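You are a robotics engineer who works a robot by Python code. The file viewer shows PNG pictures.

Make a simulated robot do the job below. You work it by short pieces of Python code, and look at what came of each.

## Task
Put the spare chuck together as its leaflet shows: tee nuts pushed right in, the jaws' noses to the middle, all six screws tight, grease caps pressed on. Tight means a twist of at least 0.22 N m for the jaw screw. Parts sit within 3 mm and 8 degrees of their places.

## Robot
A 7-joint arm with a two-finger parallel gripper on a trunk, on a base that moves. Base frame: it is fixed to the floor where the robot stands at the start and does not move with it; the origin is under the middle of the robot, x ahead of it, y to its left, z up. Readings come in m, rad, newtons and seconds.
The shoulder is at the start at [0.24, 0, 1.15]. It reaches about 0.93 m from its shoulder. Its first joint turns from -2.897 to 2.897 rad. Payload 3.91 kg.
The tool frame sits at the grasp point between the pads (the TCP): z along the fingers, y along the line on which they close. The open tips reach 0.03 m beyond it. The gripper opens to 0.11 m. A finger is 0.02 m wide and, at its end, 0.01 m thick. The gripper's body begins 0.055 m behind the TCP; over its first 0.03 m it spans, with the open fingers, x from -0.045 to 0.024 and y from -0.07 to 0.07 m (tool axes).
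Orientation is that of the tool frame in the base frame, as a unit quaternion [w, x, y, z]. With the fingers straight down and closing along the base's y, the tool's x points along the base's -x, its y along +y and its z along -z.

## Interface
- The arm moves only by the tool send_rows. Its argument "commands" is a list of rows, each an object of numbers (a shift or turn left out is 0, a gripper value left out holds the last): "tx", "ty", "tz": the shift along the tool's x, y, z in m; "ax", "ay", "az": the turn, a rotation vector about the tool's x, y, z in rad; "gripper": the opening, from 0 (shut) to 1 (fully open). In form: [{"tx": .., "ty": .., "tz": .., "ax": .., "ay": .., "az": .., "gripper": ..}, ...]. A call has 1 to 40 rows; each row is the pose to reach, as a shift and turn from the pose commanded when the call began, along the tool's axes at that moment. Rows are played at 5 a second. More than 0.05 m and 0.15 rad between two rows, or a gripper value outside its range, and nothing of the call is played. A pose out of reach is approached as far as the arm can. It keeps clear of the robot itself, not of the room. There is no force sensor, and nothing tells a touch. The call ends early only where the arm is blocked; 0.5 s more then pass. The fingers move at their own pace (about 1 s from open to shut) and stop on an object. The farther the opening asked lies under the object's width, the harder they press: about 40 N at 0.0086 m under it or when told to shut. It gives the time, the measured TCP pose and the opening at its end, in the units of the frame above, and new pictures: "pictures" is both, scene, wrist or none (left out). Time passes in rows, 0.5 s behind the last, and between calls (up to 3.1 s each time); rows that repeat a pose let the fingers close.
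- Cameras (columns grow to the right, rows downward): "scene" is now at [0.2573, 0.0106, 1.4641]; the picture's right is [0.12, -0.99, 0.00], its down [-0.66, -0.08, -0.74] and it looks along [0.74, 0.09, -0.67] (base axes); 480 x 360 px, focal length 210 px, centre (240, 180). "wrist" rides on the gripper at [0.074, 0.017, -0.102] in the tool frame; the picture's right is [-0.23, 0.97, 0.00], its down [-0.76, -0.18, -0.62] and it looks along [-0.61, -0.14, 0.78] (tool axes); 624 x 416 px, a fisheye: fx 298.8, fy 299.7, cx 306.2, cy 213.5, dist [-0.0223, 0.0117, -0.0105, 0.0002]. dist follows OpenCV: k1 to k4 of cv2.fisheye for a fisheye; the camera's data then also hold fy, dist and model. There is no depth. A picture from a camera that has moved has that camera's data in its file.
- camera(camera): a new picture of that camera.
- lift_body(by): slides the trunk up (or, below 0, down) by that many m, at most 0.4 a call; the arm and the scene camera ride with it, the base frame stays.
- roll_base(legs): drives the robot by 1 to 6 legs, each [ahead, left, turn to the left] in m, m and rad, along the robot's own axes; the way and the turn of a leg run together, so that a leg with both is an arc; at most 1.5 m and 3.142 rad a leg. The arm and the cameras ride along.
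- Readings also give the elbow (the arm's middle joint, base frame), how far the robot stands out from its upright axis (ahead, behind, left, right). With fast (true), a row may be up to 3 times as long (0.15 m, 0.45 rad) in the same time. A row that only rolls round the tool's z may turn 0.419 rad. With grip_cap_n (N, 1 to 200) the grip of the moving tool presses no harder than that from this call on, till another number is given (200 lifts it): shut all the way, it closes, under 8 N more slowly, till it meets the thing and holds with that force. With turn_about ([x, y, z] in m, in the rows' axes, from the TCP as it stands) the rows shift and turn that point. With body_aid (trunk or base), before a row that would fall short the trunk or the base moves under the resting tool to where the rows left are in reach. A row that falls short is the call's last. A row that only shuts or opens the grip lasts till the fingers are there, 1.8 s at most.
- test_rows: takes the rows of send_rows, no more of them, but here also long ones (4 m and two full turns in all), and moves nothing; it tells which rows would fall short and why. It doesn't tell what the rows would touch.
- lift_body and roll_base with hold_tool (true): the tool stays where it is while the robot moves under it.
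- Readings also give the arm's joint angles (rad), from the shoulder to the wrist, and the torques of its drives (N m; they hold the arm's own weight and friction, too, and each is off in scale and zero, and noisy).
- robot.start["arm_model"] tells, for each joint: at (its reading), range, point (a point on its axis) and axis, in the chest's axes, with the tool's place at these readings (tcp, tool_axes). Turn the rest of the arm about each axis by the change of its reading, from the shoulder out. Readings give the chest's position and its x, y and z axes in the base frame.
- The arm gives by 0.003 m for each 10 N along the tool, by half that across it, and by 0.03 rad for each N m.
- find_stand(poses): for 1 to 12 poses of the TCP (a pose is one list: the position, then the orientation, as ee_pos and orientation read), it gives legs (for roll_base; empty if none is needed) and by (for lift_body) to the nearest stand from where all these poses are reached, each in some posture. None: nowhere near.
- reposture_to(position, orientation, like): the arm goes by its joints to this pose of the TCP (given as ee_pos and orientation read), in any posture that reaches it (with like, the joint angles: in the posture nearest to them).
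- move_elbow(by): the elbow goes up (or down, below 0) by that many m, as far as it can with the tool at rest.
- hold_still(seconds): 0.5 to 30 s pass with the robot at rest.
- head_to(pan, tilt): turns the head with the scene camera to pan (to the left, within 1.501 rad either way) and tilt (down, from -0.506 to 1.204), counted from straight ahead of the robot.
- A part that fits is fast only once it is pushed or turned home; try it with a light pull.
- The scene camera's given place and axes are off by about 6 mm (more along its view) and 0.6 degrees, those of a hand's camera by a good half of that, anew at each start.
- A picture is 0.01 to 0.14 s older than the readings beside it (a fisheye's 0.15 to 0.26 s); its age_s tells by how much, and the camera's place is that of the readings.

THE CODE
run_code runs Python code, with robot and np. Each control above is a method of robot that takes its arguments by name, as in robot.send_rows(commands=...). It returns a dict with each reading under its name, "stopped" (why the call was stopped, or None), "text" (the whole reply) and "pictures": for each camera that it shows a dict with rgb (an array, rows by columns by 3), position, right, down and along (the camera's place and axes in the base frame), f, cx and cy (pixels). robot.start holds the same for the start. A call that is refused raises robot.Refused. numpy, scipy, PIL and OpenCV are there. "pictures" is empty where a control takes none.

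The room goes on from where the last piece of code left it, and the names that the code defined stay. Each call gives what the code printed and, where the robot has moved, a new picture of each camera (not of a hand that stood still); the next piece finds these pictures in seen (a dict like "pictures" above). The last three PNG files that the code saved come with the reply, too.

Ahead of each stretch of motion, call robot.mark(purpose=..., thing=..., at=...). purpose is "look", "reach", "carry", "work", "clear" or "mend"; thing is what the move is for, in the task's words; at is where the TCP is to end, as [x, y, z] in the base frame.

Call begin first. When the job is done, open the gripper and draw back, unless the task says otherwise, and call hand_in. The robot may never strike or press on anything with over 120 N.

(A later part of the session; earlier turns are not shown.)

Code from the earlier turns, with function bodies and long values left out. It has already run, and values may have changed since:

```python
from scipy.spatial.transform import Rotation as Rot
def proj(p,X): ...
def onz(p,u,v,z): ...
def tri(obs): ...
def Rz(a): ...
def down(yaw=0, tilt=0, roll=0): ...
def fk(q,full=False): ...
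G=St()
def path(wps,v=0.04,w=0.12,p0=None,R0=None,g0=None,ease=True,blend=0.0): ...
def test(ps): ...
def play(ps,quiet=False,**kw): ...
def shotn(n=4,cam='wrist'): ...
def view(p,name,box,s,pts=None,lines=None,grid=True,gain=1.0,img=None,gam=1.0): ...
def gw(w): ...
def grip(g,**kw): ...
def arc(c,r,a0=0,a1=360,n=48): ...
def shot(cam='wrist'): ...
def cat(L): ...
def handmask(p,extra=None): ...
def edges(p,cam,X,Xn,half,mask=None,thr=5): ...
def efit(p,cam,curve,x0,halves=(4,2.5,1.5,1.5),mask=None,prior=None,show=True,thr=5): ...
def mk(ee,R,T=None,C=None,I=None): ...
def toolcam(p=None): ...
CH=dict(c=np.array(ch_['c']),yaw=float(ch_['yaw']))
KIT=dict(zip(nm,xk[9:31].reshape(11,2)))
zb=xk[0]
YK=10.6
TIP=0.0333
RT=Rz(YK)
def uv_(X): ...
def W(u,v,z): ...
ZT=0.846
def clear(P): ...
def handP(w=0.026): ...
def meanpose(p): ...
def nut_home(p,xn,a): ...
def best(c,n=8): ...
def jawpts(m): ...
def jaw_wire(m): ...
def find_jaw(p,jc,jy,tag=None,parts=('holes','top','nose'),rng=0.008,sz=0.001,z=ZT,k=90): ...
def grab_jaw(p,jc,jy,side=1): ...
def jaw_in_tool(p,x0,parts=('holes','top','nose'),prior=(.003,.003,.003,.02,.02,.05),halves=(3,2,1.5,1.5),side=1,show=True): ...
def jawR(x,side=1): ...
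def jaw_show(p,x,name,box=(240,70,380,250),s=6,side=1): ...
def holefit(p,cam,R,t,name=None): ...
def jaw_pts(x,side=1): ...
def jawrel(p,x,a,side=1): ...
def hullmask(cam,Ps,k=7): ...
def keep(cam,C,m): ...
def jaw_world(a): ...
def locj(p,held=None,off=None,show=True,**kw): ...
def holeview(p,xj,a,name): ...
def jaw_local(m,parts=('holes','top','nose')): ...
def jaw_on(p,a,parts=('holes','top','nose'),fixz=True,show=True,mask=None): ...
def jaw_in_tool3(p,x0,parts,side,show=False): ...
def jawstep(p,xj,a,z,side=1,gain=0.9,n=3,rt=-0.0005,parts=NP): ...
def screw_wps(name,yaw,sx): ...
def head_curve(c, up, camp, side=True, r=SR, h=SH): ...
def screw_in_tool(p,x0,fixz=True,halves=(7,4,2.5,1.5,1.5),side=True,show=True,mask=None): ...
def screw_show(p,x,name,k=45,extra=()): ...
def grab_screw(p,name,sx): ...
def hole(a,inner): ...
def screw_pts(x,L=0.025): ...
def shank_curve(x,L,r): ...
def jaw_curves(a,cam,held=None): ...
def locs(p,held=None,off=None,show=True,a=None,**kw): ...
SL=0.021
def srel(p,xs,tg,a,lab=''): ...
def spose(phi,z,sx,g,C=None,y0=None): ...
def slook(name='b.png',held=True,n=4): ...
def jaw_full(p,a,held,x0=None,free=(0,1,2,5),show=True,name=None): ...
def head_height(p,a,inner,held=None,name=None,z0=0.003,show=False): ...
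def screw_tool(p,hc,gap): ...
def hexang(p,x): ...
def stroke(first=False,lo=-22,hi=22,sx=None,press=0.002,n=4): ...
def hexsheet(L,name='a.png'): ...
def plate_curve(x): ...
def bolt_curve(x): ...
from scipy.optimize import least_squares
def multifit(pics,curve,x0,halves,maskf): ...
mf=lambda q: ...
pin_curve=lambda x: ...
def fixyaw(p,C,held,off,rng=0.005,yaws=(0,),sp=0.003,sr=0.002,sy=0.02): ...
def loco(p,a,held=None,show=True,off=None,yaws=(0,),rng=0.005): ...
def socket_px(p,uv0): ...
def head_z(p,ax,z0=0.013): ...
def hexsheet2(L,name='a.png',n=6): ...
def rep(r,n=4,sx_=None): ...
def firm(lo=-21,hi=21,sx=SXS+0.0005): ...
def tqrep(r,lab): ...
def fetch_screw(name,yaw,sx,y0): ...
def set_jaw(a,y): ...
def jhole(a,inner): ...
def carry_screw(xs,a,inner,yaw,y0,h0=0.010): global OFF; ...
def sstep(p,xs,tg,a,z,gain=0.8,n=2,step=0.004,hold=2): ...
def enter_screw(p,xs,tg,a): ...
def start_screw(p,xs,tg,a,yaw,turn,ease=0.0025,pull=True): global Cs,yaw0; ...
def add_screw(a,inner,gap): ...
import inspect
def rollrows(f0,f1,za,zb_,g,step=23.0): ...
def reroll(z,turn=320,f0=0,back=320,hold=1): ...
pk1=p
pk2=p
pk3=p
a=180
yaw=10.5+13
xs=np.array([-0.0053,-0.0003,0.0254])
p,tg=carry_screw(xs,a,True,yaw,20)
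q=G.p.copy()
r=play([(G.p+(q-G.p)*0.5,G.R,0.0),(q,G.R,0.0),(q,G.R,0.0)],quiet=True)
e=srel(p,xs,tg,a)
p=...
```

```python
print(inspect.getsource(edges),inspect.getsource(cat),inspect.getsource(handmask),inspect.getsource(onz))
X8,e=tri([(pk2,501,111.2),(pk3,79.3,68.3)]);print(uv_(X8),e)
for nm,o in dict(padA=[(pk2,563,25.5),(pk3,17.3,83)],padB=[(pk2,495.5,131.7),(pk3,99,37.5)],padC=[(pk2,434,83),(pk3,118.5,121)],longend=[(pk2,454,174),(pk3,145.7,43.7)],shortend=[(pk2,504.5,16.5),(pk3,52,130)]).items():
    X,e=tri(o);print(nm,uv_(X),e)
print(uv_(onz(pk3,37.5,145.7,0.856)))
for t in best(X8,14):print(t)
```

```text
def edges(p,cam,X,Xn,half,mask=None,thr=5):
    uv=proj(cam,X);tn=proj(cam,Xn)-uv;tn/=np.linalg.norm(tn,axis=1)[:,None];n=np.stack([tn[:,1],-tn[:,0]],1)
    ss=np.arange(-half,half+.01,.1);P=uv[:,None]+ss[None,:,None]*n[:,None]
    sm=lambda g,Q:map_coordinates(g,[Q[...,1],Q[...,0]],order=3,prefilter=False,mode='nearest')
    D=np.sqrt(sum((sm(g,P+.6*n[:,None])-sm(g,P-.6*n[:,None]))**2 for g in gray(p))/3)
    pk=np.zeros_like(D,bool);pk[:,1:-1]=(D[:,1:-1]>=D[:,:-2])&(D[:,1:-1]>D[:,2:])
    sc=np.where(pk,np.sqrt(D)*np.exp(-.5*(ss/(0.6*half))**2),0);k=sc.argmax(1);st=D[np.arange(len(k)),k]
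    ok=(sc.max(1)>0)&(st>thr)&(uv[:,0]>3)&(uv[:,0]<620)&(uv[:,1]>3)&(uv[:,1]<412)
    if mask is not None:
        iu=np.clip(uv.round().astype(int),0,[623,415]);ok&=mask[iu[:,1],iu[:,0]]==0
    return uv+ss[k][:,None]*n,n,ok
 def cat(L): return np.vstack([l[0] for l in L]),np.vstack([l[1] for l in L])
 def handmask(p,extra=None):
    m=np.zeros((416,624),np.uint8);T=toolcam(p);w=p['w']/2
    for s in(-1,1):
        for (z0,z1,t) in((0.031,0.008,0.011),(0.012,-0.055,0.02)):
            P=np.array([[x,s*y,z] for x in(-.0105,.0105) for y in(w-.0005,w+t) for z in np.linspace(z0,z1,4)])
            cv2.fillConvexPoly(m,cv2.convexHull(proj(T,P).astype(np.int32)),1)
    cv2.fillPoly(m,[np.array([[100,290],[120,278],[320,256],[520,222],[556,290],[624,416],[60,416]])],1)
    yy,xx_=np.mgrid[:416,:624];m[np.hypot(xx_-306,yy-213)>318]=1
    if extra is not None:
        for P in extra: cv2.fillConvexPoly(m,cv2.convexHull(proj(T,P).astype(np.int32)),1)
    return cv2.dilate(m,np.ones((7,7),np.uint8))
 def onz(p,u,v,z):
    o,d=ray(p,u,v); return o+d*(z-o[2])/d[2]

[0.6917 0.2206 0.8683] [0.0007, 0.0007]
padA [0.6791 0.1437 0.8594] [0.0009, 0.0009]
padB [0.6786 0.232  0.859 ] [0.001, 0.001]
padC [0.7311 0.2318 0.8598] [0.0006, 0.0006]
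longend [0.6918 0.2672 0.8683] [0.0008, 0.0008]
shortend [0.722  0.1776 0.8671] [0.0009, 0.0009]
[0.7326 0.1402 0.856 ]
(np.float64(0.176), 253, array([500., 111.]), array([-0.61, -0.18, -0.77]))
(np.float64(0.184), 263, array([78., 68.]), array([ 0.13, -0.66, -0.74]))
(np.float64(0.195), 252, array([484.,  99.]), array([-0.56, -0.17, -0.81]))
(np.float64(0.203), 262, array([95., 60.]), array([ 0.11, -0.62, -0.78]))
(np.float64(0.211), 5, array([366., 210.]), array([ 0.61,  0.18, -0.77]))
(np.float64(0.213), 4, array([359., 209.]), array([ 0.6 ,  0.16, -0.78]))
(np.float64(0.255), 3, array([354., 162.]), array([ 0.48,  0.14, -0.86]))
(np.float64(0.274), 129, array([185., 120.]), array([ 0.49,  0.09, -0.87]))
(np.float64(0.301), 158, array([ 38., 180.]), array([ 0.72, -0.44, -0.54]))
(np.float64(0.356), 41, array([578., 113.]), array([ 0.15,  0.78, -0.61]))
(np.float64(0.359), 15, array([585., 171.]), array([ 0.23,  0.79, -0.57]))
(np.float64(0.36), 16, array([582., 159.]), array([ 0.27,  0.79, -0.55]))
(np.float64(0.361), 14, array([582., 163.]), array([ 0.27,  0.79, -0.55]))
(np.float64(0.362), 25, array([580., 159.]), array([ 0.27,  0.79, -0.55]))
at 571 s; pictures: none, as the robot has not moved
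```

```python
KM=dict(LL=0.098,LS=0.031,RB=0.012,AF=0.008)
# key frame: origin at the corner of the two centre lines, z along the long arm (to its tip), x along the short arm, y across the flats
def key_rings(K,sl=None,ss=None,nb=5):
    LL,LS,RB,AF=K['LL'],K['LS'],K['RB'],K['AF'];rv=AF/np.sqrt(3);an=np.radians(np.arange(6)*60.)
    sl=np.linspace(LL,RB,14) if sl is None else sl;ss=np.linspace(RB,LS,5) if ss is None else ss;C=[];N=[];T=[]
    for s in sl: C.append([0,0,s]);N.append([1,0,0]);T.append([0,0,-1])
    for t in np.linspace(0,np.pi/2,nb+2)[1:-1]: C.append([RB-RB*np.cos(t),0,RB-RB*np.sin(t)]);N.append([np.cos(t),0,np.sin(t)]);T.append([np.sin(t),0,-np.cos(t)])
    for s in ss: C.append([s,0,0]);N.append([0,0,1]);T.append([1,0,0])
    C,N,T=map(lambda a:np.array(a,float),(C,N,T))
    return C[:,None]+rv*(np.cos(an)[None,:,None]*N[:,None]+np.sin(an)[None,:,None]*np.array([0,1.,0])),C,T
def key_curve(K,Rk,tk,cam,ends=True,sl=None,ss=None,nb=5):
    sl=np.linspace(K['LL']-0.003,K['RB'],16) if sl is None else sl;ss=np.linspace(K['RB'],K['LS']-0.003,5) if ss is None else ss
    V,C,T=key_rings(K,sl,ss,nb);V=V@Rk.T+tk;C=C@Rk.T+tk;T=T@Rk.T;o=cam['position']
    n=np.cross(C-o,T);n/=np.linalg.norm(n,axis=1)[:,None];d=((V-o)*n[:,None]).sum(2)/np.linalg.norm(V-o,axis=2);i=np.arange(len(C))
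    X=[V[i,d.argmax(1)],V[i,d.argmin(1)]];Xn=[X[0]+T*5e-4,X[1]+T*5e-4]
    if ends:
        V,C,T=key_rings(K,[K['LL']],[K['LS']],0);V=V@Rk.T+tk;C=C@Rk.T+tk;T=T@Rk.T
        for j,out in ((0,-T[0]),(1,T[1])):
            if (j==0 and ends=='short') or (j==1 and ends=='long'): continue
            face=out@(o-C[j])>0
            for k in range(6):
                A,B=V[j,k],V[j,(k+1)%6];m=(A+B)/2;side=(m-C[j])@(o-m)>0
                if side!=face:
                    for f in(0.3,0.7): X.append([A+(B-A)*f]);Xn.append([A+(B-A)*(f+0.1)])
    return np.vstack(X),np.vstack(Xn)
def key_wire(K):
    V,C,T=key_rings(K);return [V[:,k] for k in range(6)]+[np.vstack([V[0],V[0,:1]]),np.vstack([V[-1],V[-1,:1]])]
RK0=RT@np.array([[1,0,0],[0,0,-1],[0,1,0]]).T   # columns: x=+u, y=-z, z=+v
def kx(x): return dict(LL=x[4],LS=x[5],RB=x[6],AF=x[7]),Rz(np.degrees(x[3]))@RK0,W(*x[:3])
ids=[253,263,252,262,5,4];PS=[G.pics[i] for i in ids]
x=np.array([0.6917,0.170,0.8635,0,0.098,0.031,0.012,0.008]);dp=np.zeros((len(PS),3))
def camd(q,d): return dict(q,position=q['position']+d)
for half in (5,3,2,1.5,1.5):
    E=[]
    for q,d in zip(PS,dp):
        c=camd(q,d);X,Xn=key_curve(*kx(x),c);E.append(edges(q,c,X,Xn,half,handmask(q))+(len(X),))
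    def f(y):
        o=[]
        for q,d,(tg_,n,ok,L) in zip(PS,y[8:].reshape(-1,3),E):
            c=camd(q,d);X=key_curve(*kx(y[:8]),c)[0]
            o.append(((proj(c,X[ok])-tg_[ok])*n[ok]).sum(1) if len(X)==L else np.zeros(ok.sum()))
        return np.r_[np.concatenate(o),y[8:]/0.0012*0.5]
    s=least_squares(f,np.r_[x,dp.ravel()],x_scale=1e-3,loss='cauchy',f_scale=max(.5,half/3));x=s.x[:8];dp=s.x[8:].reshape(-1,3)
    print(np.round(x*1e3,2),np.median(np.abs(s.fun)))
print(np.round(dp*1e3,1));xkey=x
KM,RK,TK=kx(x)
for q,d,nm,box,sc in((PS[0],dp[0],'a.png',(420,0,580,190),5),(PS[1],dp[1],'b.png',(10,20,170,150),6)):
    view(q,nm,box,sc,gam=0.6,lines=[proj(camd(q,d),w@RK.T+TK) for w in key_wire(KM)])
```

```text
[692.21 169.75 864.18   2.64  97.43  32.14  14.01   7.43] 0.28274348724644627
[692.45 169.89 864.84   1.6   97.49  32.65  15.08   7.46] 0.23739303873851436
[691.77 169.49 864.23   0.55  98.1   33.23  15.75   7.6 ] 0.2006213927783407
[691.45 169.31 864.19   0.15  98.4   33.42  16.11   7.65] 0.18394294360801156
[691.38 169.3  864.15   0.17  98.45  33.53  16.16   7.66] 0.18674580508523766
[[ 0.4  0.6 -0.4]
 [-0.8 -0.2  0.3]
 [-0.1 -0.  -0.4]
 [-3.5  7.3 13.7]
 [ 1.4 -2.5  1.5]
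 [ 0.1 -0.  -0.3]]
at 571 s; pictures: a.png, b.png
```

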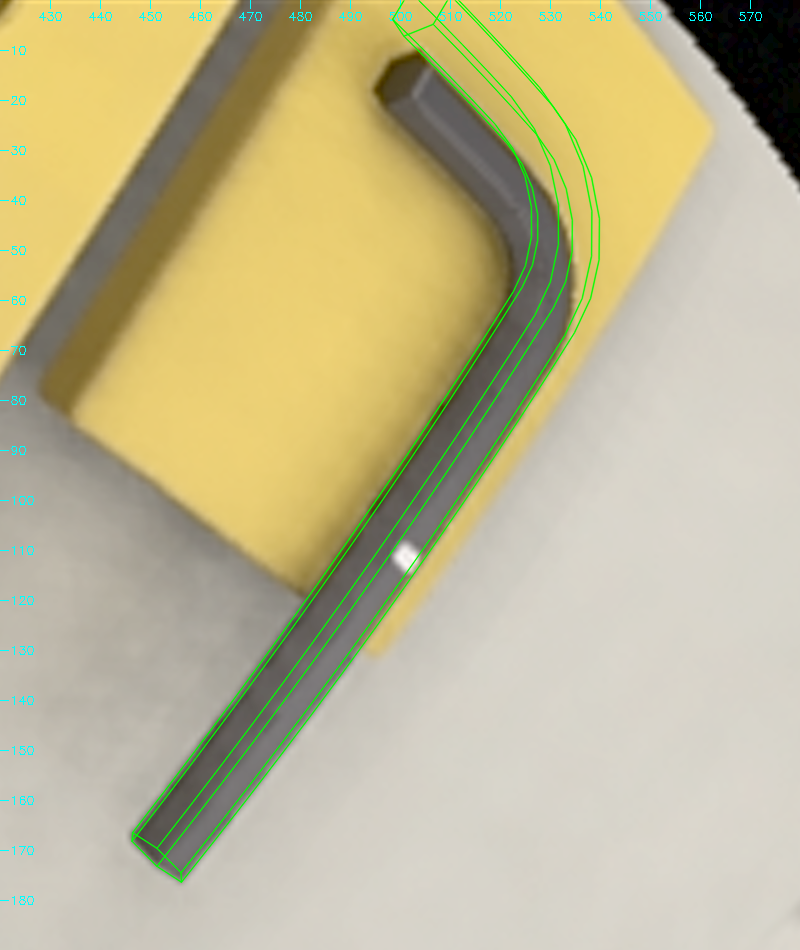

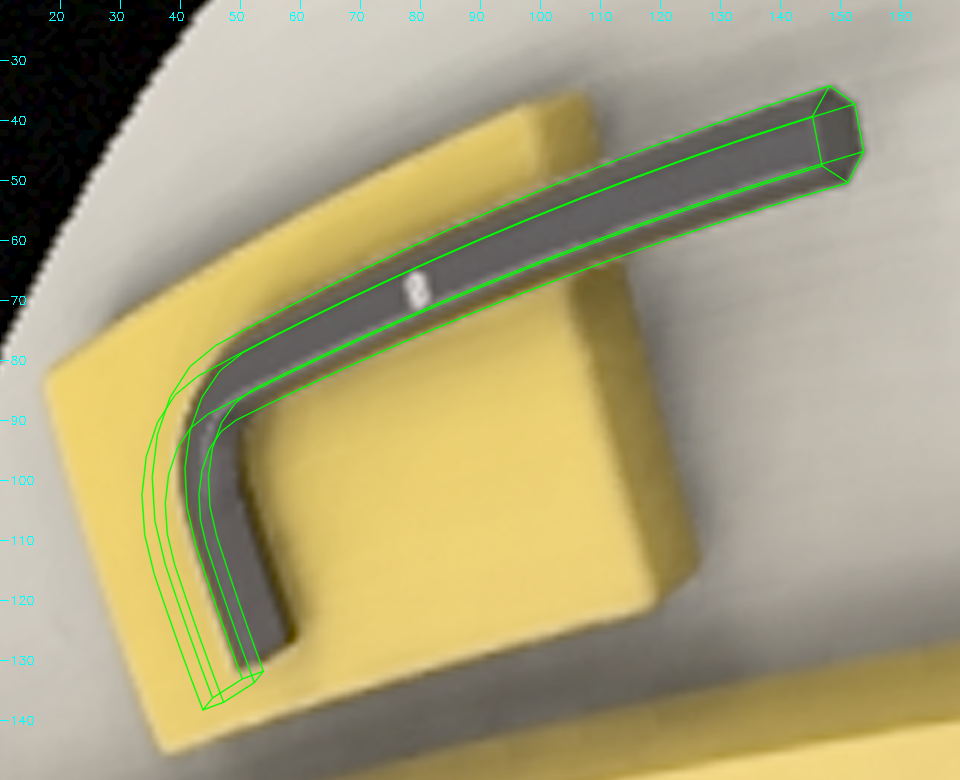

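```python
ids=[253,263,252,5,4];PS=[G.pics[i] for i in ids]
x=np.array([0.6917,0.1776,0.8640,0,0.090,0.0305,0.012,0.0077]);dp=np.zeros((len(PS),3))
for half in (4,3,2,1.5,1.5):
    E=[]
    for q,d in zip(PS,dp):
        c=camd(q,d);X,Xn=key_curve(*kx(x),c);E.append(edges(q,c,X,Xn,half,handmask(q))+(len(X),))
    s=least_squares(f,np.r_[x,dp.ravel()],x_scale=1e-3,loss='cauchy',f_scale=max(.5,half/3));x=s.x[:8];dp=s.x[8:].reshape(-1,3)
    print(np.round(x*1e3,2),np.median(np.abs(s.fun)))
print(np.round(dp*1e3,1));xkey=x
KM,RK,TK=kx(x)
for q,d,nm,box,sc in((PS[0],dp[0],'a.png',(420,0,580,190),5),(PS[1],dp[1],'b.png',(10,20,170,150),6)):
    view(q,nm,box,sc,gam=0.6,lines=[proj(camd(q,d),w@RK.T+TK) for w in key_wire(KM)])
```

```text
[691.08 177.35 863.66   0.25  90.05  31.28  13.02   7.61] 0.13890074487256485
[691.2  177.37 863.68   0.25  89.98  31.26  12.86   7.58] 0.12317946525752282
[691.34 177.65 863.84   0.34  89.82  31.19  12.97   7.57] 0.117869653836567
[691.38 177.77 863.91   0.29  89.77  31.18  12.93   7.57] 0.10361804468090999
[691.39 177.76 863.9    0.4   89.77  31.18  12.91   7.57] 0.10319994721416557
[[ 0.4  0.3 -0.6]
 [-0.8 -0.1  0.5]
 [-0.1 -0.3 -0.6]
 [ 0.5  3.5  0.9]
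 [-0.2 -0.3 -0. ]]
at 571 s; pictures: a.png, b.png
```

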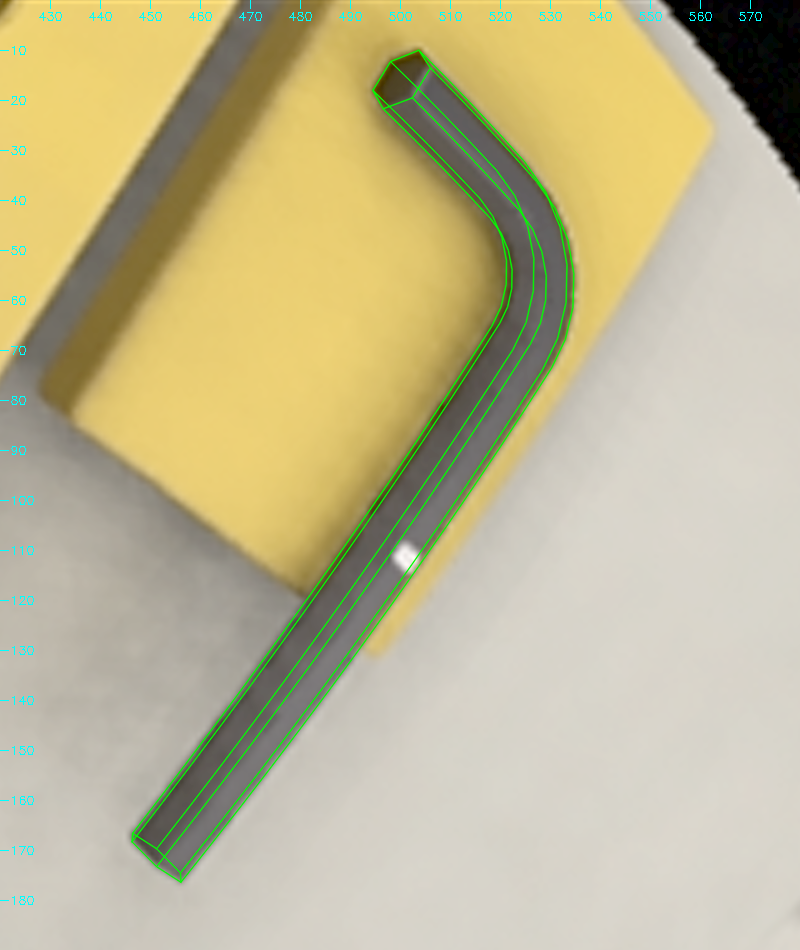

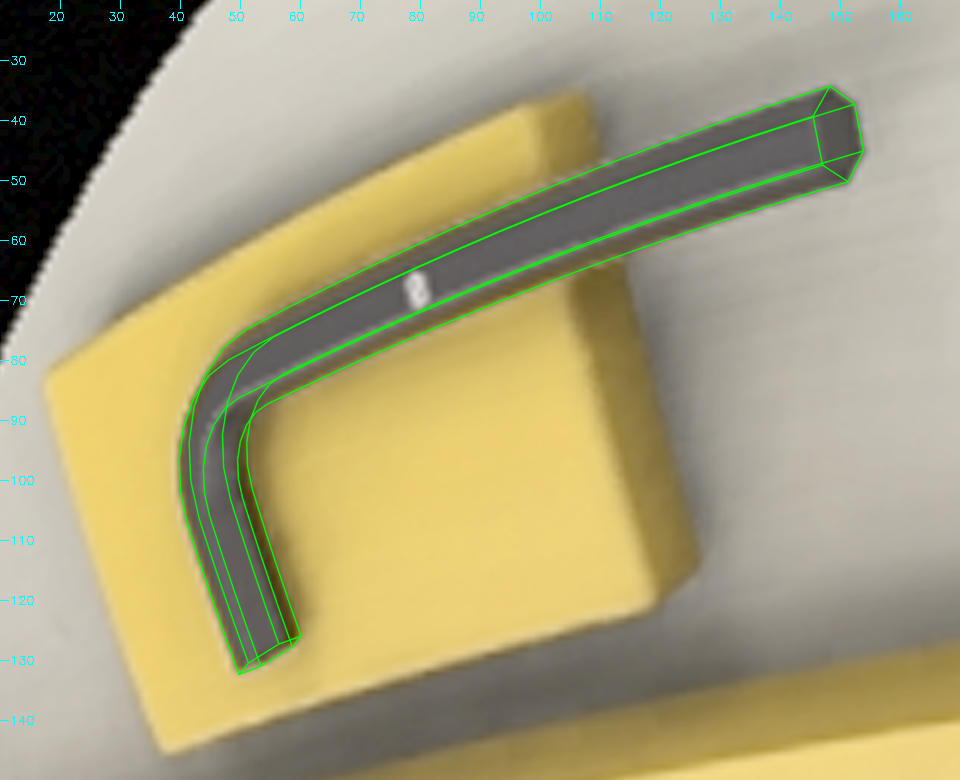

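```python
import types
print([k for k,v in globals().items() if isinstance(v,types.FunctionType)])
print(robot.start['arm_model'])
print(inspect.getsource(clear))
print({k:np.round(uv_(np.r_[v,0])[:2],4) for k,v in KIT.items()},zb)
```

```text
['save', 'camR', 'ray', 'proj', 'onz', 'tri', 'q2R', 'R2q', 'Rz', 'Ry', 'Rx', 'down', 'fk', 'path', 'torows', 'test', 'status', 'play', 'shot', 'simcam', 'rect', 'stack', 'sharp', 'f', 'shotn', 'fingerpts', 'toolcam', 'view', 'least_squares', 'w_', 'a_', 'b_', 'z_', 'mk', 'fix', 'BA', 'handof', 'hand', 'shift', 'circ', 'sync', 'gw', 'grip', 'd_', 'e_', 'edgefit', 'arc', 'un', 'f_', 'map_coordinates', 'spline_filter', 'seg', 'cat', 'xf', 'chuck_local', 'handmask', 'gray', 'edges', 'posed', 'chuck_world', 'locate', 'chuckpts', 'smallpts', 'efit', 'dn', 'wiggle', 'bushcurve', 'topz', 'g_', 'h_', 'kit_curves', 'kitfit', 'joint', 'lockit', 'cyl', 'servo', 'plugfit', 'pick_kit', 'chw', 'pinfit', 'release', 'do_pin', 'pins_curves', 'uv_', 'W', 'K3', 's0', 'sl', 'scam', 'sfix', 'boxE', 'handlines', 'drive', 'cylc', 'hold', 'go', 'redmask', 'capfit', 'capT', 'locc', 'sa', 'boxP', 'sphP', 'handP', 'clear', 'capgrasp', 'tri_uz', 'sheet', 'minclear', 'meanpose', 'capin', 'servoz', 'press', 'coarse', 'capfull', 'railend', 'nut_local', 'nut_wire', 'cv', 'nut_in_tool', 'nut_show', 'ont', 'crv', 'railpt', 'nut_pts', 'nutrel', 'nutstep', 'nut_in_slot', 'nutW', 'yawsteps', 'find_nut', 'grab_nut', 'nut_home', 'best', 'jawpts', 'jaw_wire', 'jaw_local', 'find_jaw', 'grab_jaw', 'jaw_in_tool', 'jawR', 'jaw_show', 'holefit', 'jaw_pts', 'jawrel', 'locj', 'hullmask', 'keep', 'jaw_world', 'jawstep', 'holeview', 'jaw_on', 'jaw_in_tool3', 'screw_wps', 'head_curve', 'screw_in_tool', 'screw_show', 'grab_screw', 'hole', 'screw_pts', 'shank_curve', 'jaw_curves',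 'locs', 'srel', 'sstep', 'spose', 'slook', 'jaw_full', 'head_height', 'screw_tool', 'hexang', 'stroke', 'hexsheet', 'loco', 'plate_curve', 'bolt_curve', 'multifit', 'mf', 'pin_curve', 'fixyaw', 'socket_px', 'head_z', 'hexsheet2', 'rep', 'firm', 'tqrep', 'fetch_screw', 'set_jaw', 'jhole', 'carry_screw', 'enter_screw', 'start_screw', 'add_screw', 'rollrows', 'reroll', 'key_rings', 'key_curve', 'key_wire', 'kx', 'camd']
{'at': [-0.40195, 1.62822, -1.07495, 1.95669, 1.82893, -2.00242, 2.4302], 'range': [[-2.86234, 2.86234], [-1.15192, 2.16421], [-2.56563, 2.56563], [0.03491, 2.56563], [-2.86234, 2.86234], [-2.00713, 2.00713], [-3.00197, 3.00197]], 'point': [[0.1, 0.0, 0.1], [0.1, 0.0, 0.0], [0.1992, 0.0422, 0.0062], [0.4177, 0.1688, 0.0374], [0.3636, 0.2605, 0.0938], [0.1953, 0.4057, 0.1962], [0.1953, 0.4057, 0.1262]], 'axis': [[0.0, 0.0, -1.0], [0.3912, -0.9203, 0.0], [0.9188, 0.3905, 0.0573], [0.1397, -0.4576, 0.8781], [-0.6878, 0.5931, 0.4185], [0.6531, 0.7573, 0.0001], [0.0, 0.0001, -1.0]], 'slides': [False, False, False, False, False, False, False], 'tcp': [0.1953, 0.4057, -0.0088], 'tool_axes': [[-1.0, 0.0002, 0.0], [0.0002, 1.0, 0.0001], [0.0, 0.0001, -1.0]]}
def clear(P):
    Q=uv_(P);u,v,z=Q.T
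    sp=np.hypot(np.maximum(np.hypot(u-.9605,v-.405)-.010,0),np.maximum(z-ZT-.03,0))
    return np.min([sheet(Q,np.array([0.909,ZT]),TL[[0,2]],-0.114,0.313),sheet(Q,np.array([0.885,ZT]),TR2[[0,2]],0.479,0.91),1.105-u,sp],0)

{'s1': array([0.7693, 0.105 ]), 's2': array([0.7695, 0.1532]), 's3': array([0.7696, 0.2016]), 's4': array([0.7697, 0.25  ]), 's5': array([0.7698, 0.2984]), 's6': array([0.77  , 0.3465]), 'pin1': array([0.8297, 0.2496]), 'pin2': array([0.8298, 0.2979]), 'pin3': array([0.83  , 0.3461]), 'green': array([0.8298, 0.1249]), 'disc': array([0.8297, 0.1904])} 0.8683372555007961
at 571 s; pictures: none, as the robot has not moved
```

```python
def boxd(Q,lo,hi): 
    d=np.maximum(np.array(lo)-Q,Q-np.array(hi));return np.linalg.norm(np.maximum(d,0),axis=1)+np.minimum(d.max(1),0)
def cyld(P,c,r,z1):
    a=np.hypot(P[:,0]-c[0],P[:,1]-c[1])-r;b=P[:,2]-z1;return np.hypot(np.maximum(a,0),np.maximum(b,0))+np.minimum(np.maximum(a,b),0)
def obst(P):
    Q=uv_(P);D={'far':clear(P),'table':P[:,2]-ZT,'kit':boxd(Q,(0.742,0.075,0.8),(0.86,0.375,0.8683)),'pad':boxd(Q,(0.679,0.1437,0.8),(0.731,0.232,0.860)),
      'chuck':cyld(P,CH['c'],0.097,0.9227),'stem':cyld(P,W(0.69,0.335,0),0.017,0.895),'twin':boxd(Q,(0.745,0.39,0.8),(0.87,0.52,0.915)),'tray':boxd(Q,(0.735,-0.19,0.8),(0.89,0.07,0.875))}
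    for a_ in (60,180,300):
        L=(P-CH['c'])@Rz(CH['yaw']+a_);D['jaw%d'%a_]=np.min([boxd(L,(0.02,-0.015,0),(0.095,0.015,0.0295)),boxd(L,(0.02,-0.015,0),(0.039,0.015,0.0505)),boxd(L,(0.042,-0.008,0),(0.084,0.008,0.044))],0)
    return D
def hclear(ps,w=0.026,skip=()):
    HP=handP(w);out={}
    for p_,R,_ in ps:
        for k,P in HP.items():
            for o,d in obst(p_+P@R.T).items():
                if (k,o) in skip: continue
                out[(k,o)]=min(out.get((k,o),9),float(d.min()))
    return [(round(v*1e3),)+k for k,v in sorted(out.items(),key=lambda t:t[1])[:6]]
CORN=np.array([-0.0116,-0.0003,TIP])
def pickpose(th,g=0.035,dz=-0.0033,Rk=None,tk=None):
    Rk=RK if Rk is None else Rk;tk=TK if tk is None else tk
    hd=np.degrees(np.arctan2(-Rk[1,2],-Rk[0,2]));R=down(hd,-th);return tk+Rk[:,2]*g+[0,0,dz]-R@CORN,R
for th in (35,40,45):
    q,R=pickpose(th);print(th,uv_(q),hclear([(q,R,0)]))
    Rkt=R.T@RK;tkt=R.T@(TK-q);tip=tkt+Rkt[:,2]*KM['LL']
    for hole in ('s2','s3'):
      for yw in (YK-90,YK-45,YK,YK+30):
        Rs=down(yw,90-th);qs=np.r_[KIT[hole],zb-0.018]-Rs@tip;print('   ',hole,round(yw),uv_(qs),(Rs@Rkt)[:,2].round(2),hclear([(qs,Rs,0)])[:4])
```

```text
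35 [0.6917 0.2032 0.8945] [(3, 'fing', 'pad'), (17, 'fing', 'table'), (20, 'fing', 'kit'), (45, 'body', 'kit'), (55, 'body', 'pad'), (68, 'wrist', 'jaw60')]
    s2 -79 [0.7698 0.1839 0.9147] [ 0.  0. -1.] [(15, 'cam', 'kit'), (20, 'fing', 'kit'), (32, 'fing', 'pad'), (38, 'cam', 'table')]
    s2 -34 [0.748  0.1751 0.9147] [-0.  0. -1.] [(20, 'fing', 'kit'), (23, 'cam', 'stem'), (32, 'fing', 'pad'), (38, 'cam', 'table')]
    s2 11 [0.7388 0.1535 0.9147] [-0.  0. -1.] [(20, 'fing', 'kit'), (38, 'cam', 'table'), (39, 'fing', 'pad'), (42, 'fing', 'table')]
    s2 41 [0.7428 0.1382 0.9147] [-0. -0. -1.] [(17, 'cam', 'chuck'), (20, 'fing', 'kit'), (20, 'body', 'jaw60'), (21, 'flange', 'jaw60')]
    s3 -79 [0.7699 0.2322 0.9147] [ 0.  0. -1.] [(-3, 'cam', 'twin'), (15, 'cam', 'kit'), (20, 'fing', 'kit'), (32, 'fing', 'pad')]
    s3 -34 [0.7481 0.2234 0.9147] [-0.  0. -1.] [(-5, 'cam', 'stem'), (20, 'fing', 'kit'), (32, 'fing', 'pad'), (38, 'cam', 'table')]
    s3 11 [0.7389 0.2019 0.9147] [-0.  0. -1.] [(20, 'fing', 'kit'), (38, 'cam', 'table'), (39, 'fing', 'pad'), (42, 'fing', 'table')]
    s3 41 [0.7429 0.1865 0.9147] [-0. -0. -1.] [(20, 'fing', 'kit'), (33, 'fing', 'pad'), (38, 'cam', 'table'), (42, 'fing', 'table')]
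40 [0.6917 0.2002 0.8936] [(3, 'fing', 'pad'), (17, 'fing', 'table'), (20, 'fing', 'kit'), (38, 'body', 'kit'), (49, 'body', 'pad'), (49, 'wrist', 'jaw60')]
    s2 -79 [0.7698 0.1829 0.9176] [ 0. -0. -1.] [(21, 'fing', 'kit'), (30, 'cam', 'kit'), (33, 'fing', 'pad'), (43, 'fing', 'table')]
    s2 -34 [0.7487 0.1744 0.9176] [ 0.  0. -1.] [(21, 'fing', 'kit'), (28, 'cam', 'stem'), (32, 'fing', 'pad'), (43, 'fing', 'table')]
    s2 11 [0.7398 0.1535 0.9176] [ 0.  0. -1.] [(21, 'fing', 'kit'), (40, 'fing', 'pad'), (43, 'fing', 'table'), (52, 'cam', 'table')]
    s2 41 [0.7436 0.1387 0.9176] [-0.  0. -1.] [(18, 'cam', 'chuck'), (21, 'fing', 'kit'), (27, 'body', 'jaw60'), (31, 'cam', 'jaw60')]
    s3 -79 [0.7699 0.2312 0.9176] [ 0. -0. -1.] [(8, 'cam', 'twin'), (21, 'fing', 'kit'), (30, 'cam', 'kit'), (33, 'fing', 'pad')]
    s3 -34 [0.7488 0.2228 0.9176] [ 0.  0. -1.] [(8, 'cam', 'stem'), (21, 'fing', 'kit'), (32, 'fing', 'pad'), (43, 'fing', 'table')]
    s3 11 [0.7399 0.2019 0.9176] [ 0.  0. -1.] [(21, 'fing', 'kit'), (40, 'fing', 'pad'), (43, 'fing', 'table'), (52, 'cam', 'table')]
    s3 41 [0.7437 0.187  0.9176] [-0.  0. -1.] [(21, 'fing', 'kit'), (34, 'fing', 'pad'), (43, 'fing', 'table'), (52, 'cam', 'table')]
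45 [0.6917 0.1974 0.8924] [(3, 'fing', 'pad'), (17, 'fing', 'table'), (19, 'fing', 'kit'), (30, 'wrist', 'jaw60'), (31, 'body', 'kit'), (40, 'flange', 'jaw60')]
    s2 -79 [0.7698 0.1817 0.9205] [ 0. -0. -1.] [(22, 'fing', 'kit'), (34, 'fing', 'pad'), (44, 'cam', 'kit'), (45, 'fing', 'table')]
    s2 -34 [0.7496 0.1736 0.9205] [ 0. -0. -1.] [(22, 'fing', 'kit'), (33, 'fing', 'pad'), (39, 'cam', 'stem'), (45, 'fing', 'table')]
    s2 11 [0.741  0.1535 0.9205] [ 0.  0. -1.] [(22, 'fing', 'kit'), (40, 'fing', 'pad'), (45, 'fing', 'table'), (56, 'body', 'jaw60')]
    s2 41 [0.7447 0.1393 0.9205] [ 0.  0. -1.] [(20, 'cam', 'chuck'), (22, 'fing', 'kit'), (31, 'cam', 'jaw60'), (34, 'fing', 'pad')]
    s3 -79 [0.7699 0.23   0.9205] [ 0. -0. -1.] [(10, 'cam', 'twin'), (22, 'fing', 'kit'), (34, 'fing', 'pad'), (44, 'cam', 'kit')]
    s3 -34 [0.7497 0.2219 0.9205] [ 0. -0. -1.] [(19, 'cam', 'stem'), (22, 'fing', 'kit'), (33, 'fing', 'pad'), (45, 'fing', 'table')]
    s3 11 [0.7411 0.2019 0.9205] [ 0.  0. -1.] [(22, 'fing', 'kit'), (40, 'fing', 'pad'), (45, 'fing', 'table'), (66, 'cam', 'table')]
    s3 41 [0.7448 0.1876 0.9205] [ 0.  0. -1.] [(22, 'fing', 'kit'), (34, 'fing', 'pad'), (45, 'fing', 'table'), (66, 'cam', 'table')]
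at 571 s; pictures: none, as the robot has not moved
```

```python
def iktrack(ps,q=None,show=True):
    q=np.array(G.last['joint angles'] if q is None else q,float);Cp=np.array(G.last['chest position']);CR=np.array(G.last['chest axes']).T;out=[]
    for p_,R,_ in ps:
        pt=CR.T@(p_-Cp);Rt=CR.T@R
        for it in range(30):
            pp,RR,P,A=fk(q,True);e=np.r_[pt-pp,Rot.from_matrix(Rt@RR.T).as_rotvec()*0.3]
            J=np.vstack([np.cross(A,pp-P).T,A.T*0.3]);q=q+J.T@np.linalg.solve(J@J.T+1e-5*np.eye(6),e)
            if np.linalg.norm(e)<1e-5: break
        out.append((q.copy(),uv_(Cp+CR@fk(q,True)[2][3])))
    if show: print('q end',out[-1][0].round(2),'min',np.min([o[0] for o in out],0).round(2),'max',np.max([o[0] for o in out],0).round(2),'elbow',out[-1][1].round(3))
    return out
TH=42;qpick,Rpick=pickpose(TH)
def to_key():
    w1=G.p+[0,0,0.028];w2=W(0.60,0.03,1.05);w3=qpick+W(-0.015,-0.03,0.10)
    return path([(w1,None,None,0.014),(w2,down(-32,-12),gw(0.028),0.035),(w3,down(-72,-37),gw(0.03),0.035),(qpick+[0,0,0.045],Rpick,gw(0.03),0.025),(qpick+[0,0,0.024],Rpick,gw(0.03),0.012)],w=0.14,blend=0.7)
ps=to_key();print(len(ps));r=test(ps);print(hclear(ps[3:]));o=iktrack(ps)
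Rkt=Rpick.T@RK;tkt=Rpick.T@(TK-qpick);tip=tkt+Rkt[:,2]*KM['LL']
Rs=down(YK,90-TH);qs=np.r_[KIT['s3'],zb+0.012]-Rs@tip
ps2=path([(qpick+[0,0,0.06],Rpick),(qs+[0,0,0.03],Rs),(qs-[0,0,0.03],Rs)],p0=qpick,R0=Rpick);o2=iktrack(ps2,o[-1][0]);print(hclear(ps2[2:]))
```

```text
17
every row is in reach
[(27, 'fing', 'pad'), (29, 'fing', 'jaw180'), (32, 'fing', 'kit'), (41, 'fing', 'table'), (42, 'fing', 'jaw60'), (60, 'body', 'kit')]
q end [ 0.6   1.52 -1.73  1.75  1.87 -0.77  2.55] min [ 0.6   1.52 -1.73  1.75  1.78 -1.5   1.47] max [ 1.1   1.83 -1.46  2.27  2.06 -0.77  2.56] elbow [ 0.52  -0.251  1.126]
q end [ 0.12  1.95 -2.17  1.86  0.87 -1.13  2.07] min [ 0.12  1.51 -2.17  1.73  0.87 -1.13  2.  ] max [ 0.61  2.06 -1.68  1.89  1.91 -0.76  2.57] elbow [ 0.546 -0.088  1.268]
[(22, 'fing', 'kit'), (40, 'fing', 'pad'), (44, 'fing', 'table'), (58, 'cam', 'table'), (66, 'body', 'stem'), (73, 'cam', 'pad')]
at 571 s; pictures: scene, wrist
```

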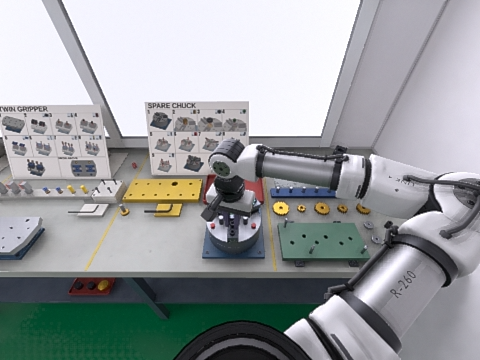

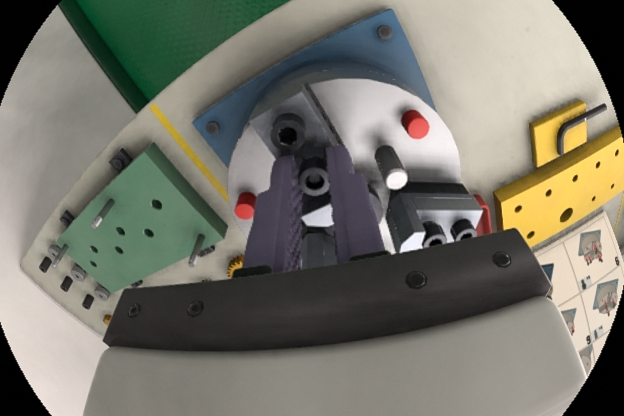

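```python
robot.mark(purpose='clear',thing='jaw screw',at=(G.p+[0,0,0.03]).tolist())
play([(G.p-[0,0,0.002],G.R,gw(0.023))],quiet=True);grip(gw(0.023),quiet=True)
ps=to_key()
robot.mark(purpose='reach',thing='hex key',at=qpick.tolist())
r=play(ps+[ps[-1]]*2);print(uv_(r['elbow']))
p=shotn(4);h,R=meanpose(p);pk4=p
view(p,'a.png',(230,40,410,220),6,gam=0.6,lines=[proj(p,w@RK.T+TK) for w in key_wire(KM)])
```

```text
t 576.1 hand [0.6437 0.3247 0.9174] hand-cmd mm [0.4 1.8 0.3] read-cmd [-0.6  0.4 -0. ] rot deg [ 0.14  0.07 -0.17] w 0.0295 stop None
  q [0.599, 1.52, -1.721, 1.751, 1.878, -0.777, 2.559] tq [0.95, 19.06, 11.11, 0.53, 0.04, 0.8, 0.07] chest z 1.1449
[ 0.5198 -0.253   1.1223]
at 576 s; pictures: scene, wrist, a.png
```

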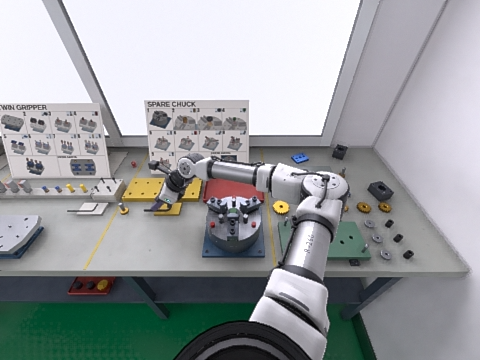

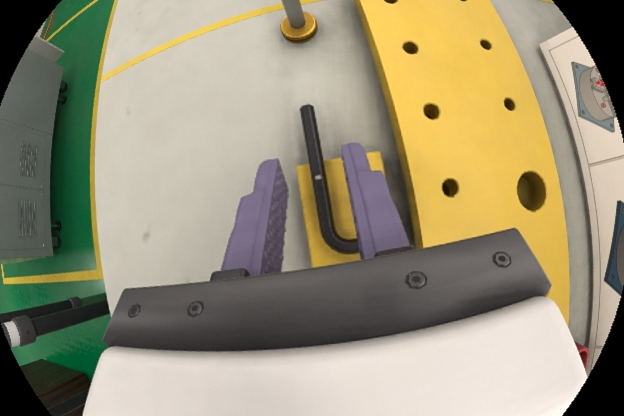

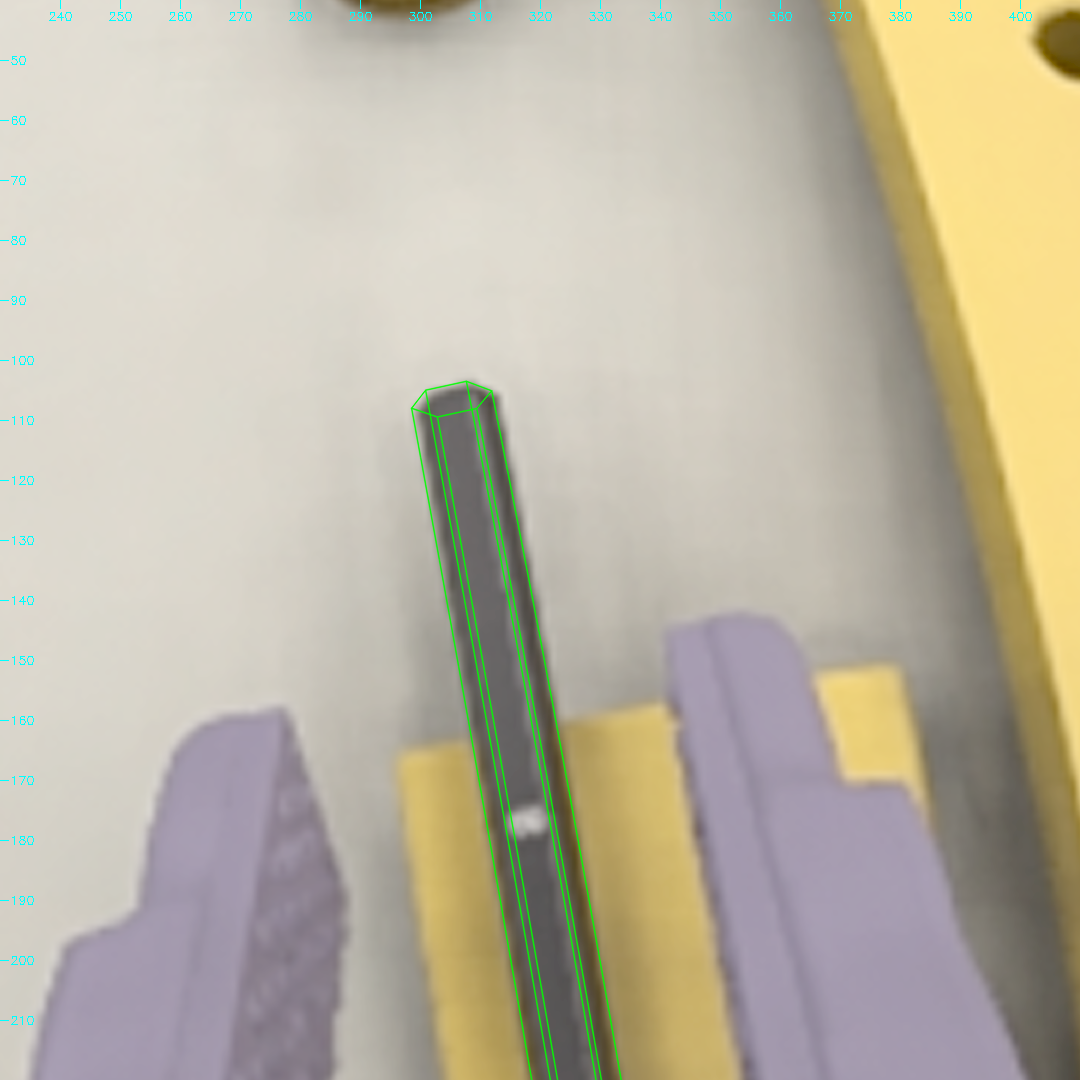

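```python
def key_locate(p,Rk,tk,rot=True,mask=None,halves=(3,2,1.5,1.5),show=True,prior=(.003,.003,.002,.01)):
    mask=handmask(p) if mask is None else mask
    pose=lambda x:(Rz(np.degrees(x[3]))@Rk,tk+x[:3])
    x=efit(p,p,lambda x:key_curve(KM,*pose(x),p),np.zeros(4),halves=halves,mask=mask,prior=list(prior),show=show,thr=3);return pose(x)
Rk,tk=key_locate(p,RK,TK);print(uv_(tk),uv_(TK))
kh=cat([arc(np.r_[KIT[k],zb],0.0053,0,345,24) for k in('s3','s4','s5','s6','pin1','pin2')])
x=efit(p,p,lambda x:(kh[0]+x,kh[1]+x),np.zeros(3),mask=handmask(p));print(uv_(x)*1e3)
T=toolcam();w=p['w']/2
fl=[proj(T,np.array([[-.0116,s*w-.0003,-0.03],[-.0116,s*w-.0003,TIP],[.0084,s*w-.0003,TIP],[.0084,s*w-.0003,-0.03]])) for s in(-1,1)]
view(p,'a.png',(240,90,400,270),6,gam=0.6,lines=[proj(p,w@Rk.T+tk) for w in key_wire(KM)]+fl)
```

```text
efit n 46 / 64 med px 0.32 x [-0.11 -1.1   0.92 -9.88]
[0.6911 0.1767 0.8648] [0.6914 0.1778 0.8639]
efit n 117 / 144 med px 0.41 x [-0.41 -1.4  -0.92]
[-0.6614 -1.3009 -0.9242]
at 576 s; pictures: a.png
```

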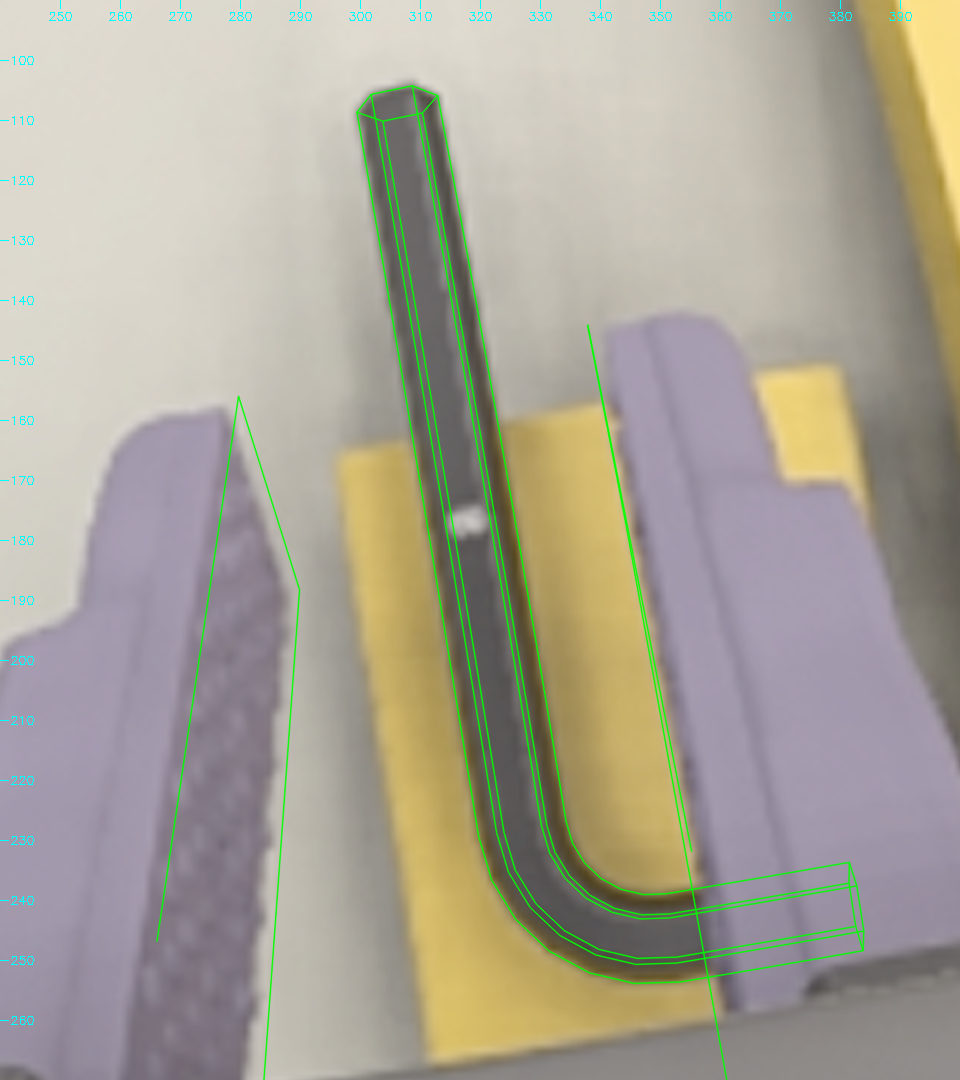

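```python
tq0=G.last['joint torques'];q,_=pickpose(TH,dz=-0.0042,Rk=Rk,tk=np.r_[tk[:2],TK[2]]);dq=G.p-p['true'][0];q=q+dq*[0.7,0.7,0]
r=play([(q+[0,0,0.014],G.R,gw(0.026)),(q+[0,0,0.006],G.R,gw(0.022)),(q+[0,0,0.002],G.R,gw(0.02)),(q,G.R,gw(0.02)),(q,G.R,gw(0.02)),(q,G.R,gw(0.02))]);print(tq0)
p=shotn(4);h,R=meanpose(p);Rk2,tk2=key_locate(p,Rk,tk);print(uv_(tk2))
c=h+R@CORN;print('corner rel key',np.round(Rk2.T@(c-tk2)*1e3,1))
w=p['w']/2;fl=[proj(T,np.array([[-.0116,s*w-.0003,-0.03],[-.0116,s*w-.0003,TIP],[.0084,s*w-.0003,TIP],[.0084,s*w-.0003,-0.03]])) for s in(-1,1)]
view(p,'a.png',(240,80,400,270),6,gam=0.6,lines=[proj(p,w@Rk2.T+tk2) for w in key_wire(KM)])
```

```text
t 577.4 hand [0.6443 0.3215 0.891 ] hand-cmd mm [ 1.1  0.2 -1.2] read-cmd [1.5 0.2 0.1] rot deg [ 0.08  0.12 -0.26] w 0.02 stop None
  q [0.6, 1.482, -1.751, 1.738, 1.848, -0.757, 2.539] tq [0.57, 18.69, 11.31, 0.62, 0.11, 0.75, 0.07] chest z 1.1449
[0.95, 19.06, 11.11, 0.53, 0.04, 0.8, 0.07]
efit n 43 / 64 med px 0.11 x [-0.93  0.48 -1.64  5.13]
[0.6903 0.1773 0.8632]
corner rel key [ 1.2  3.7 33.8]
at 577 s; pictures: scene, wrist, a.png
```

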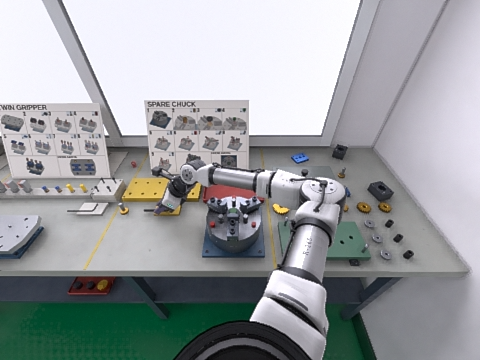

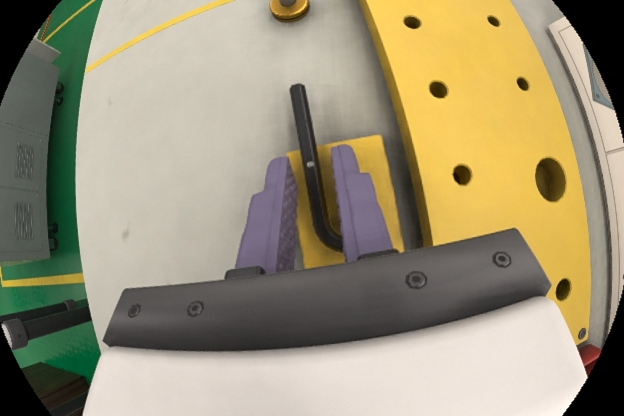

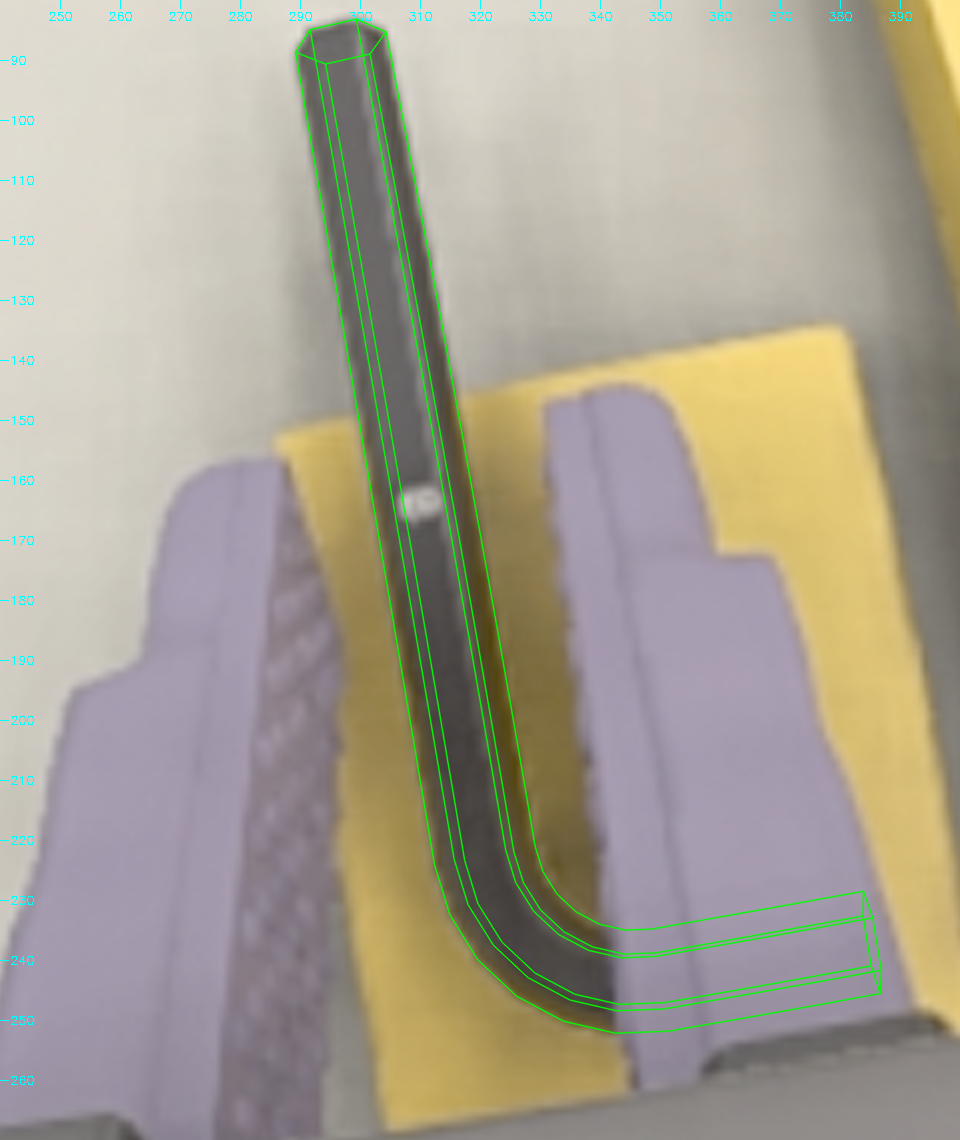

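```python
q=G.p+W(-0.0008,0.0005,-0.0022)
r=play([(q,G.R,gw(0.02))]*3)
p=shotn(4);h,R=meanpose(p);Rk2,tk2=key_locate(p,Rk2,tk2);print(uv_(tk2))
c=h+R@CORN;print('corner rel key',np.round(Rk2.T@(c-tk2)*1e3,1))
```

```text
t 578.1 hand [0.643  0.322  0.8901] hand-cmd mm [0.7 0.4 0.1] read-cmd [-0.7  0.8  0.9] rot deg [ 0.18  0.07 -0.28] w 0.02 stop None
  q [0.599, 1.478, -1.754, 1.74, 1.843, -0.754, 2.543] tq [0.72, 17.56, 10.74, 0.28, -0.01, 0.65, 0.03] chest z 1.145
efit n 42 / 64 med px 0.2 x [ 0.35 -0.36  0.04  0.57]
[0.6905 0.1769 0.8632]
corner rel key [-0.1  5.3 34.9]
at 578 s; pictures: scene, wrist
```

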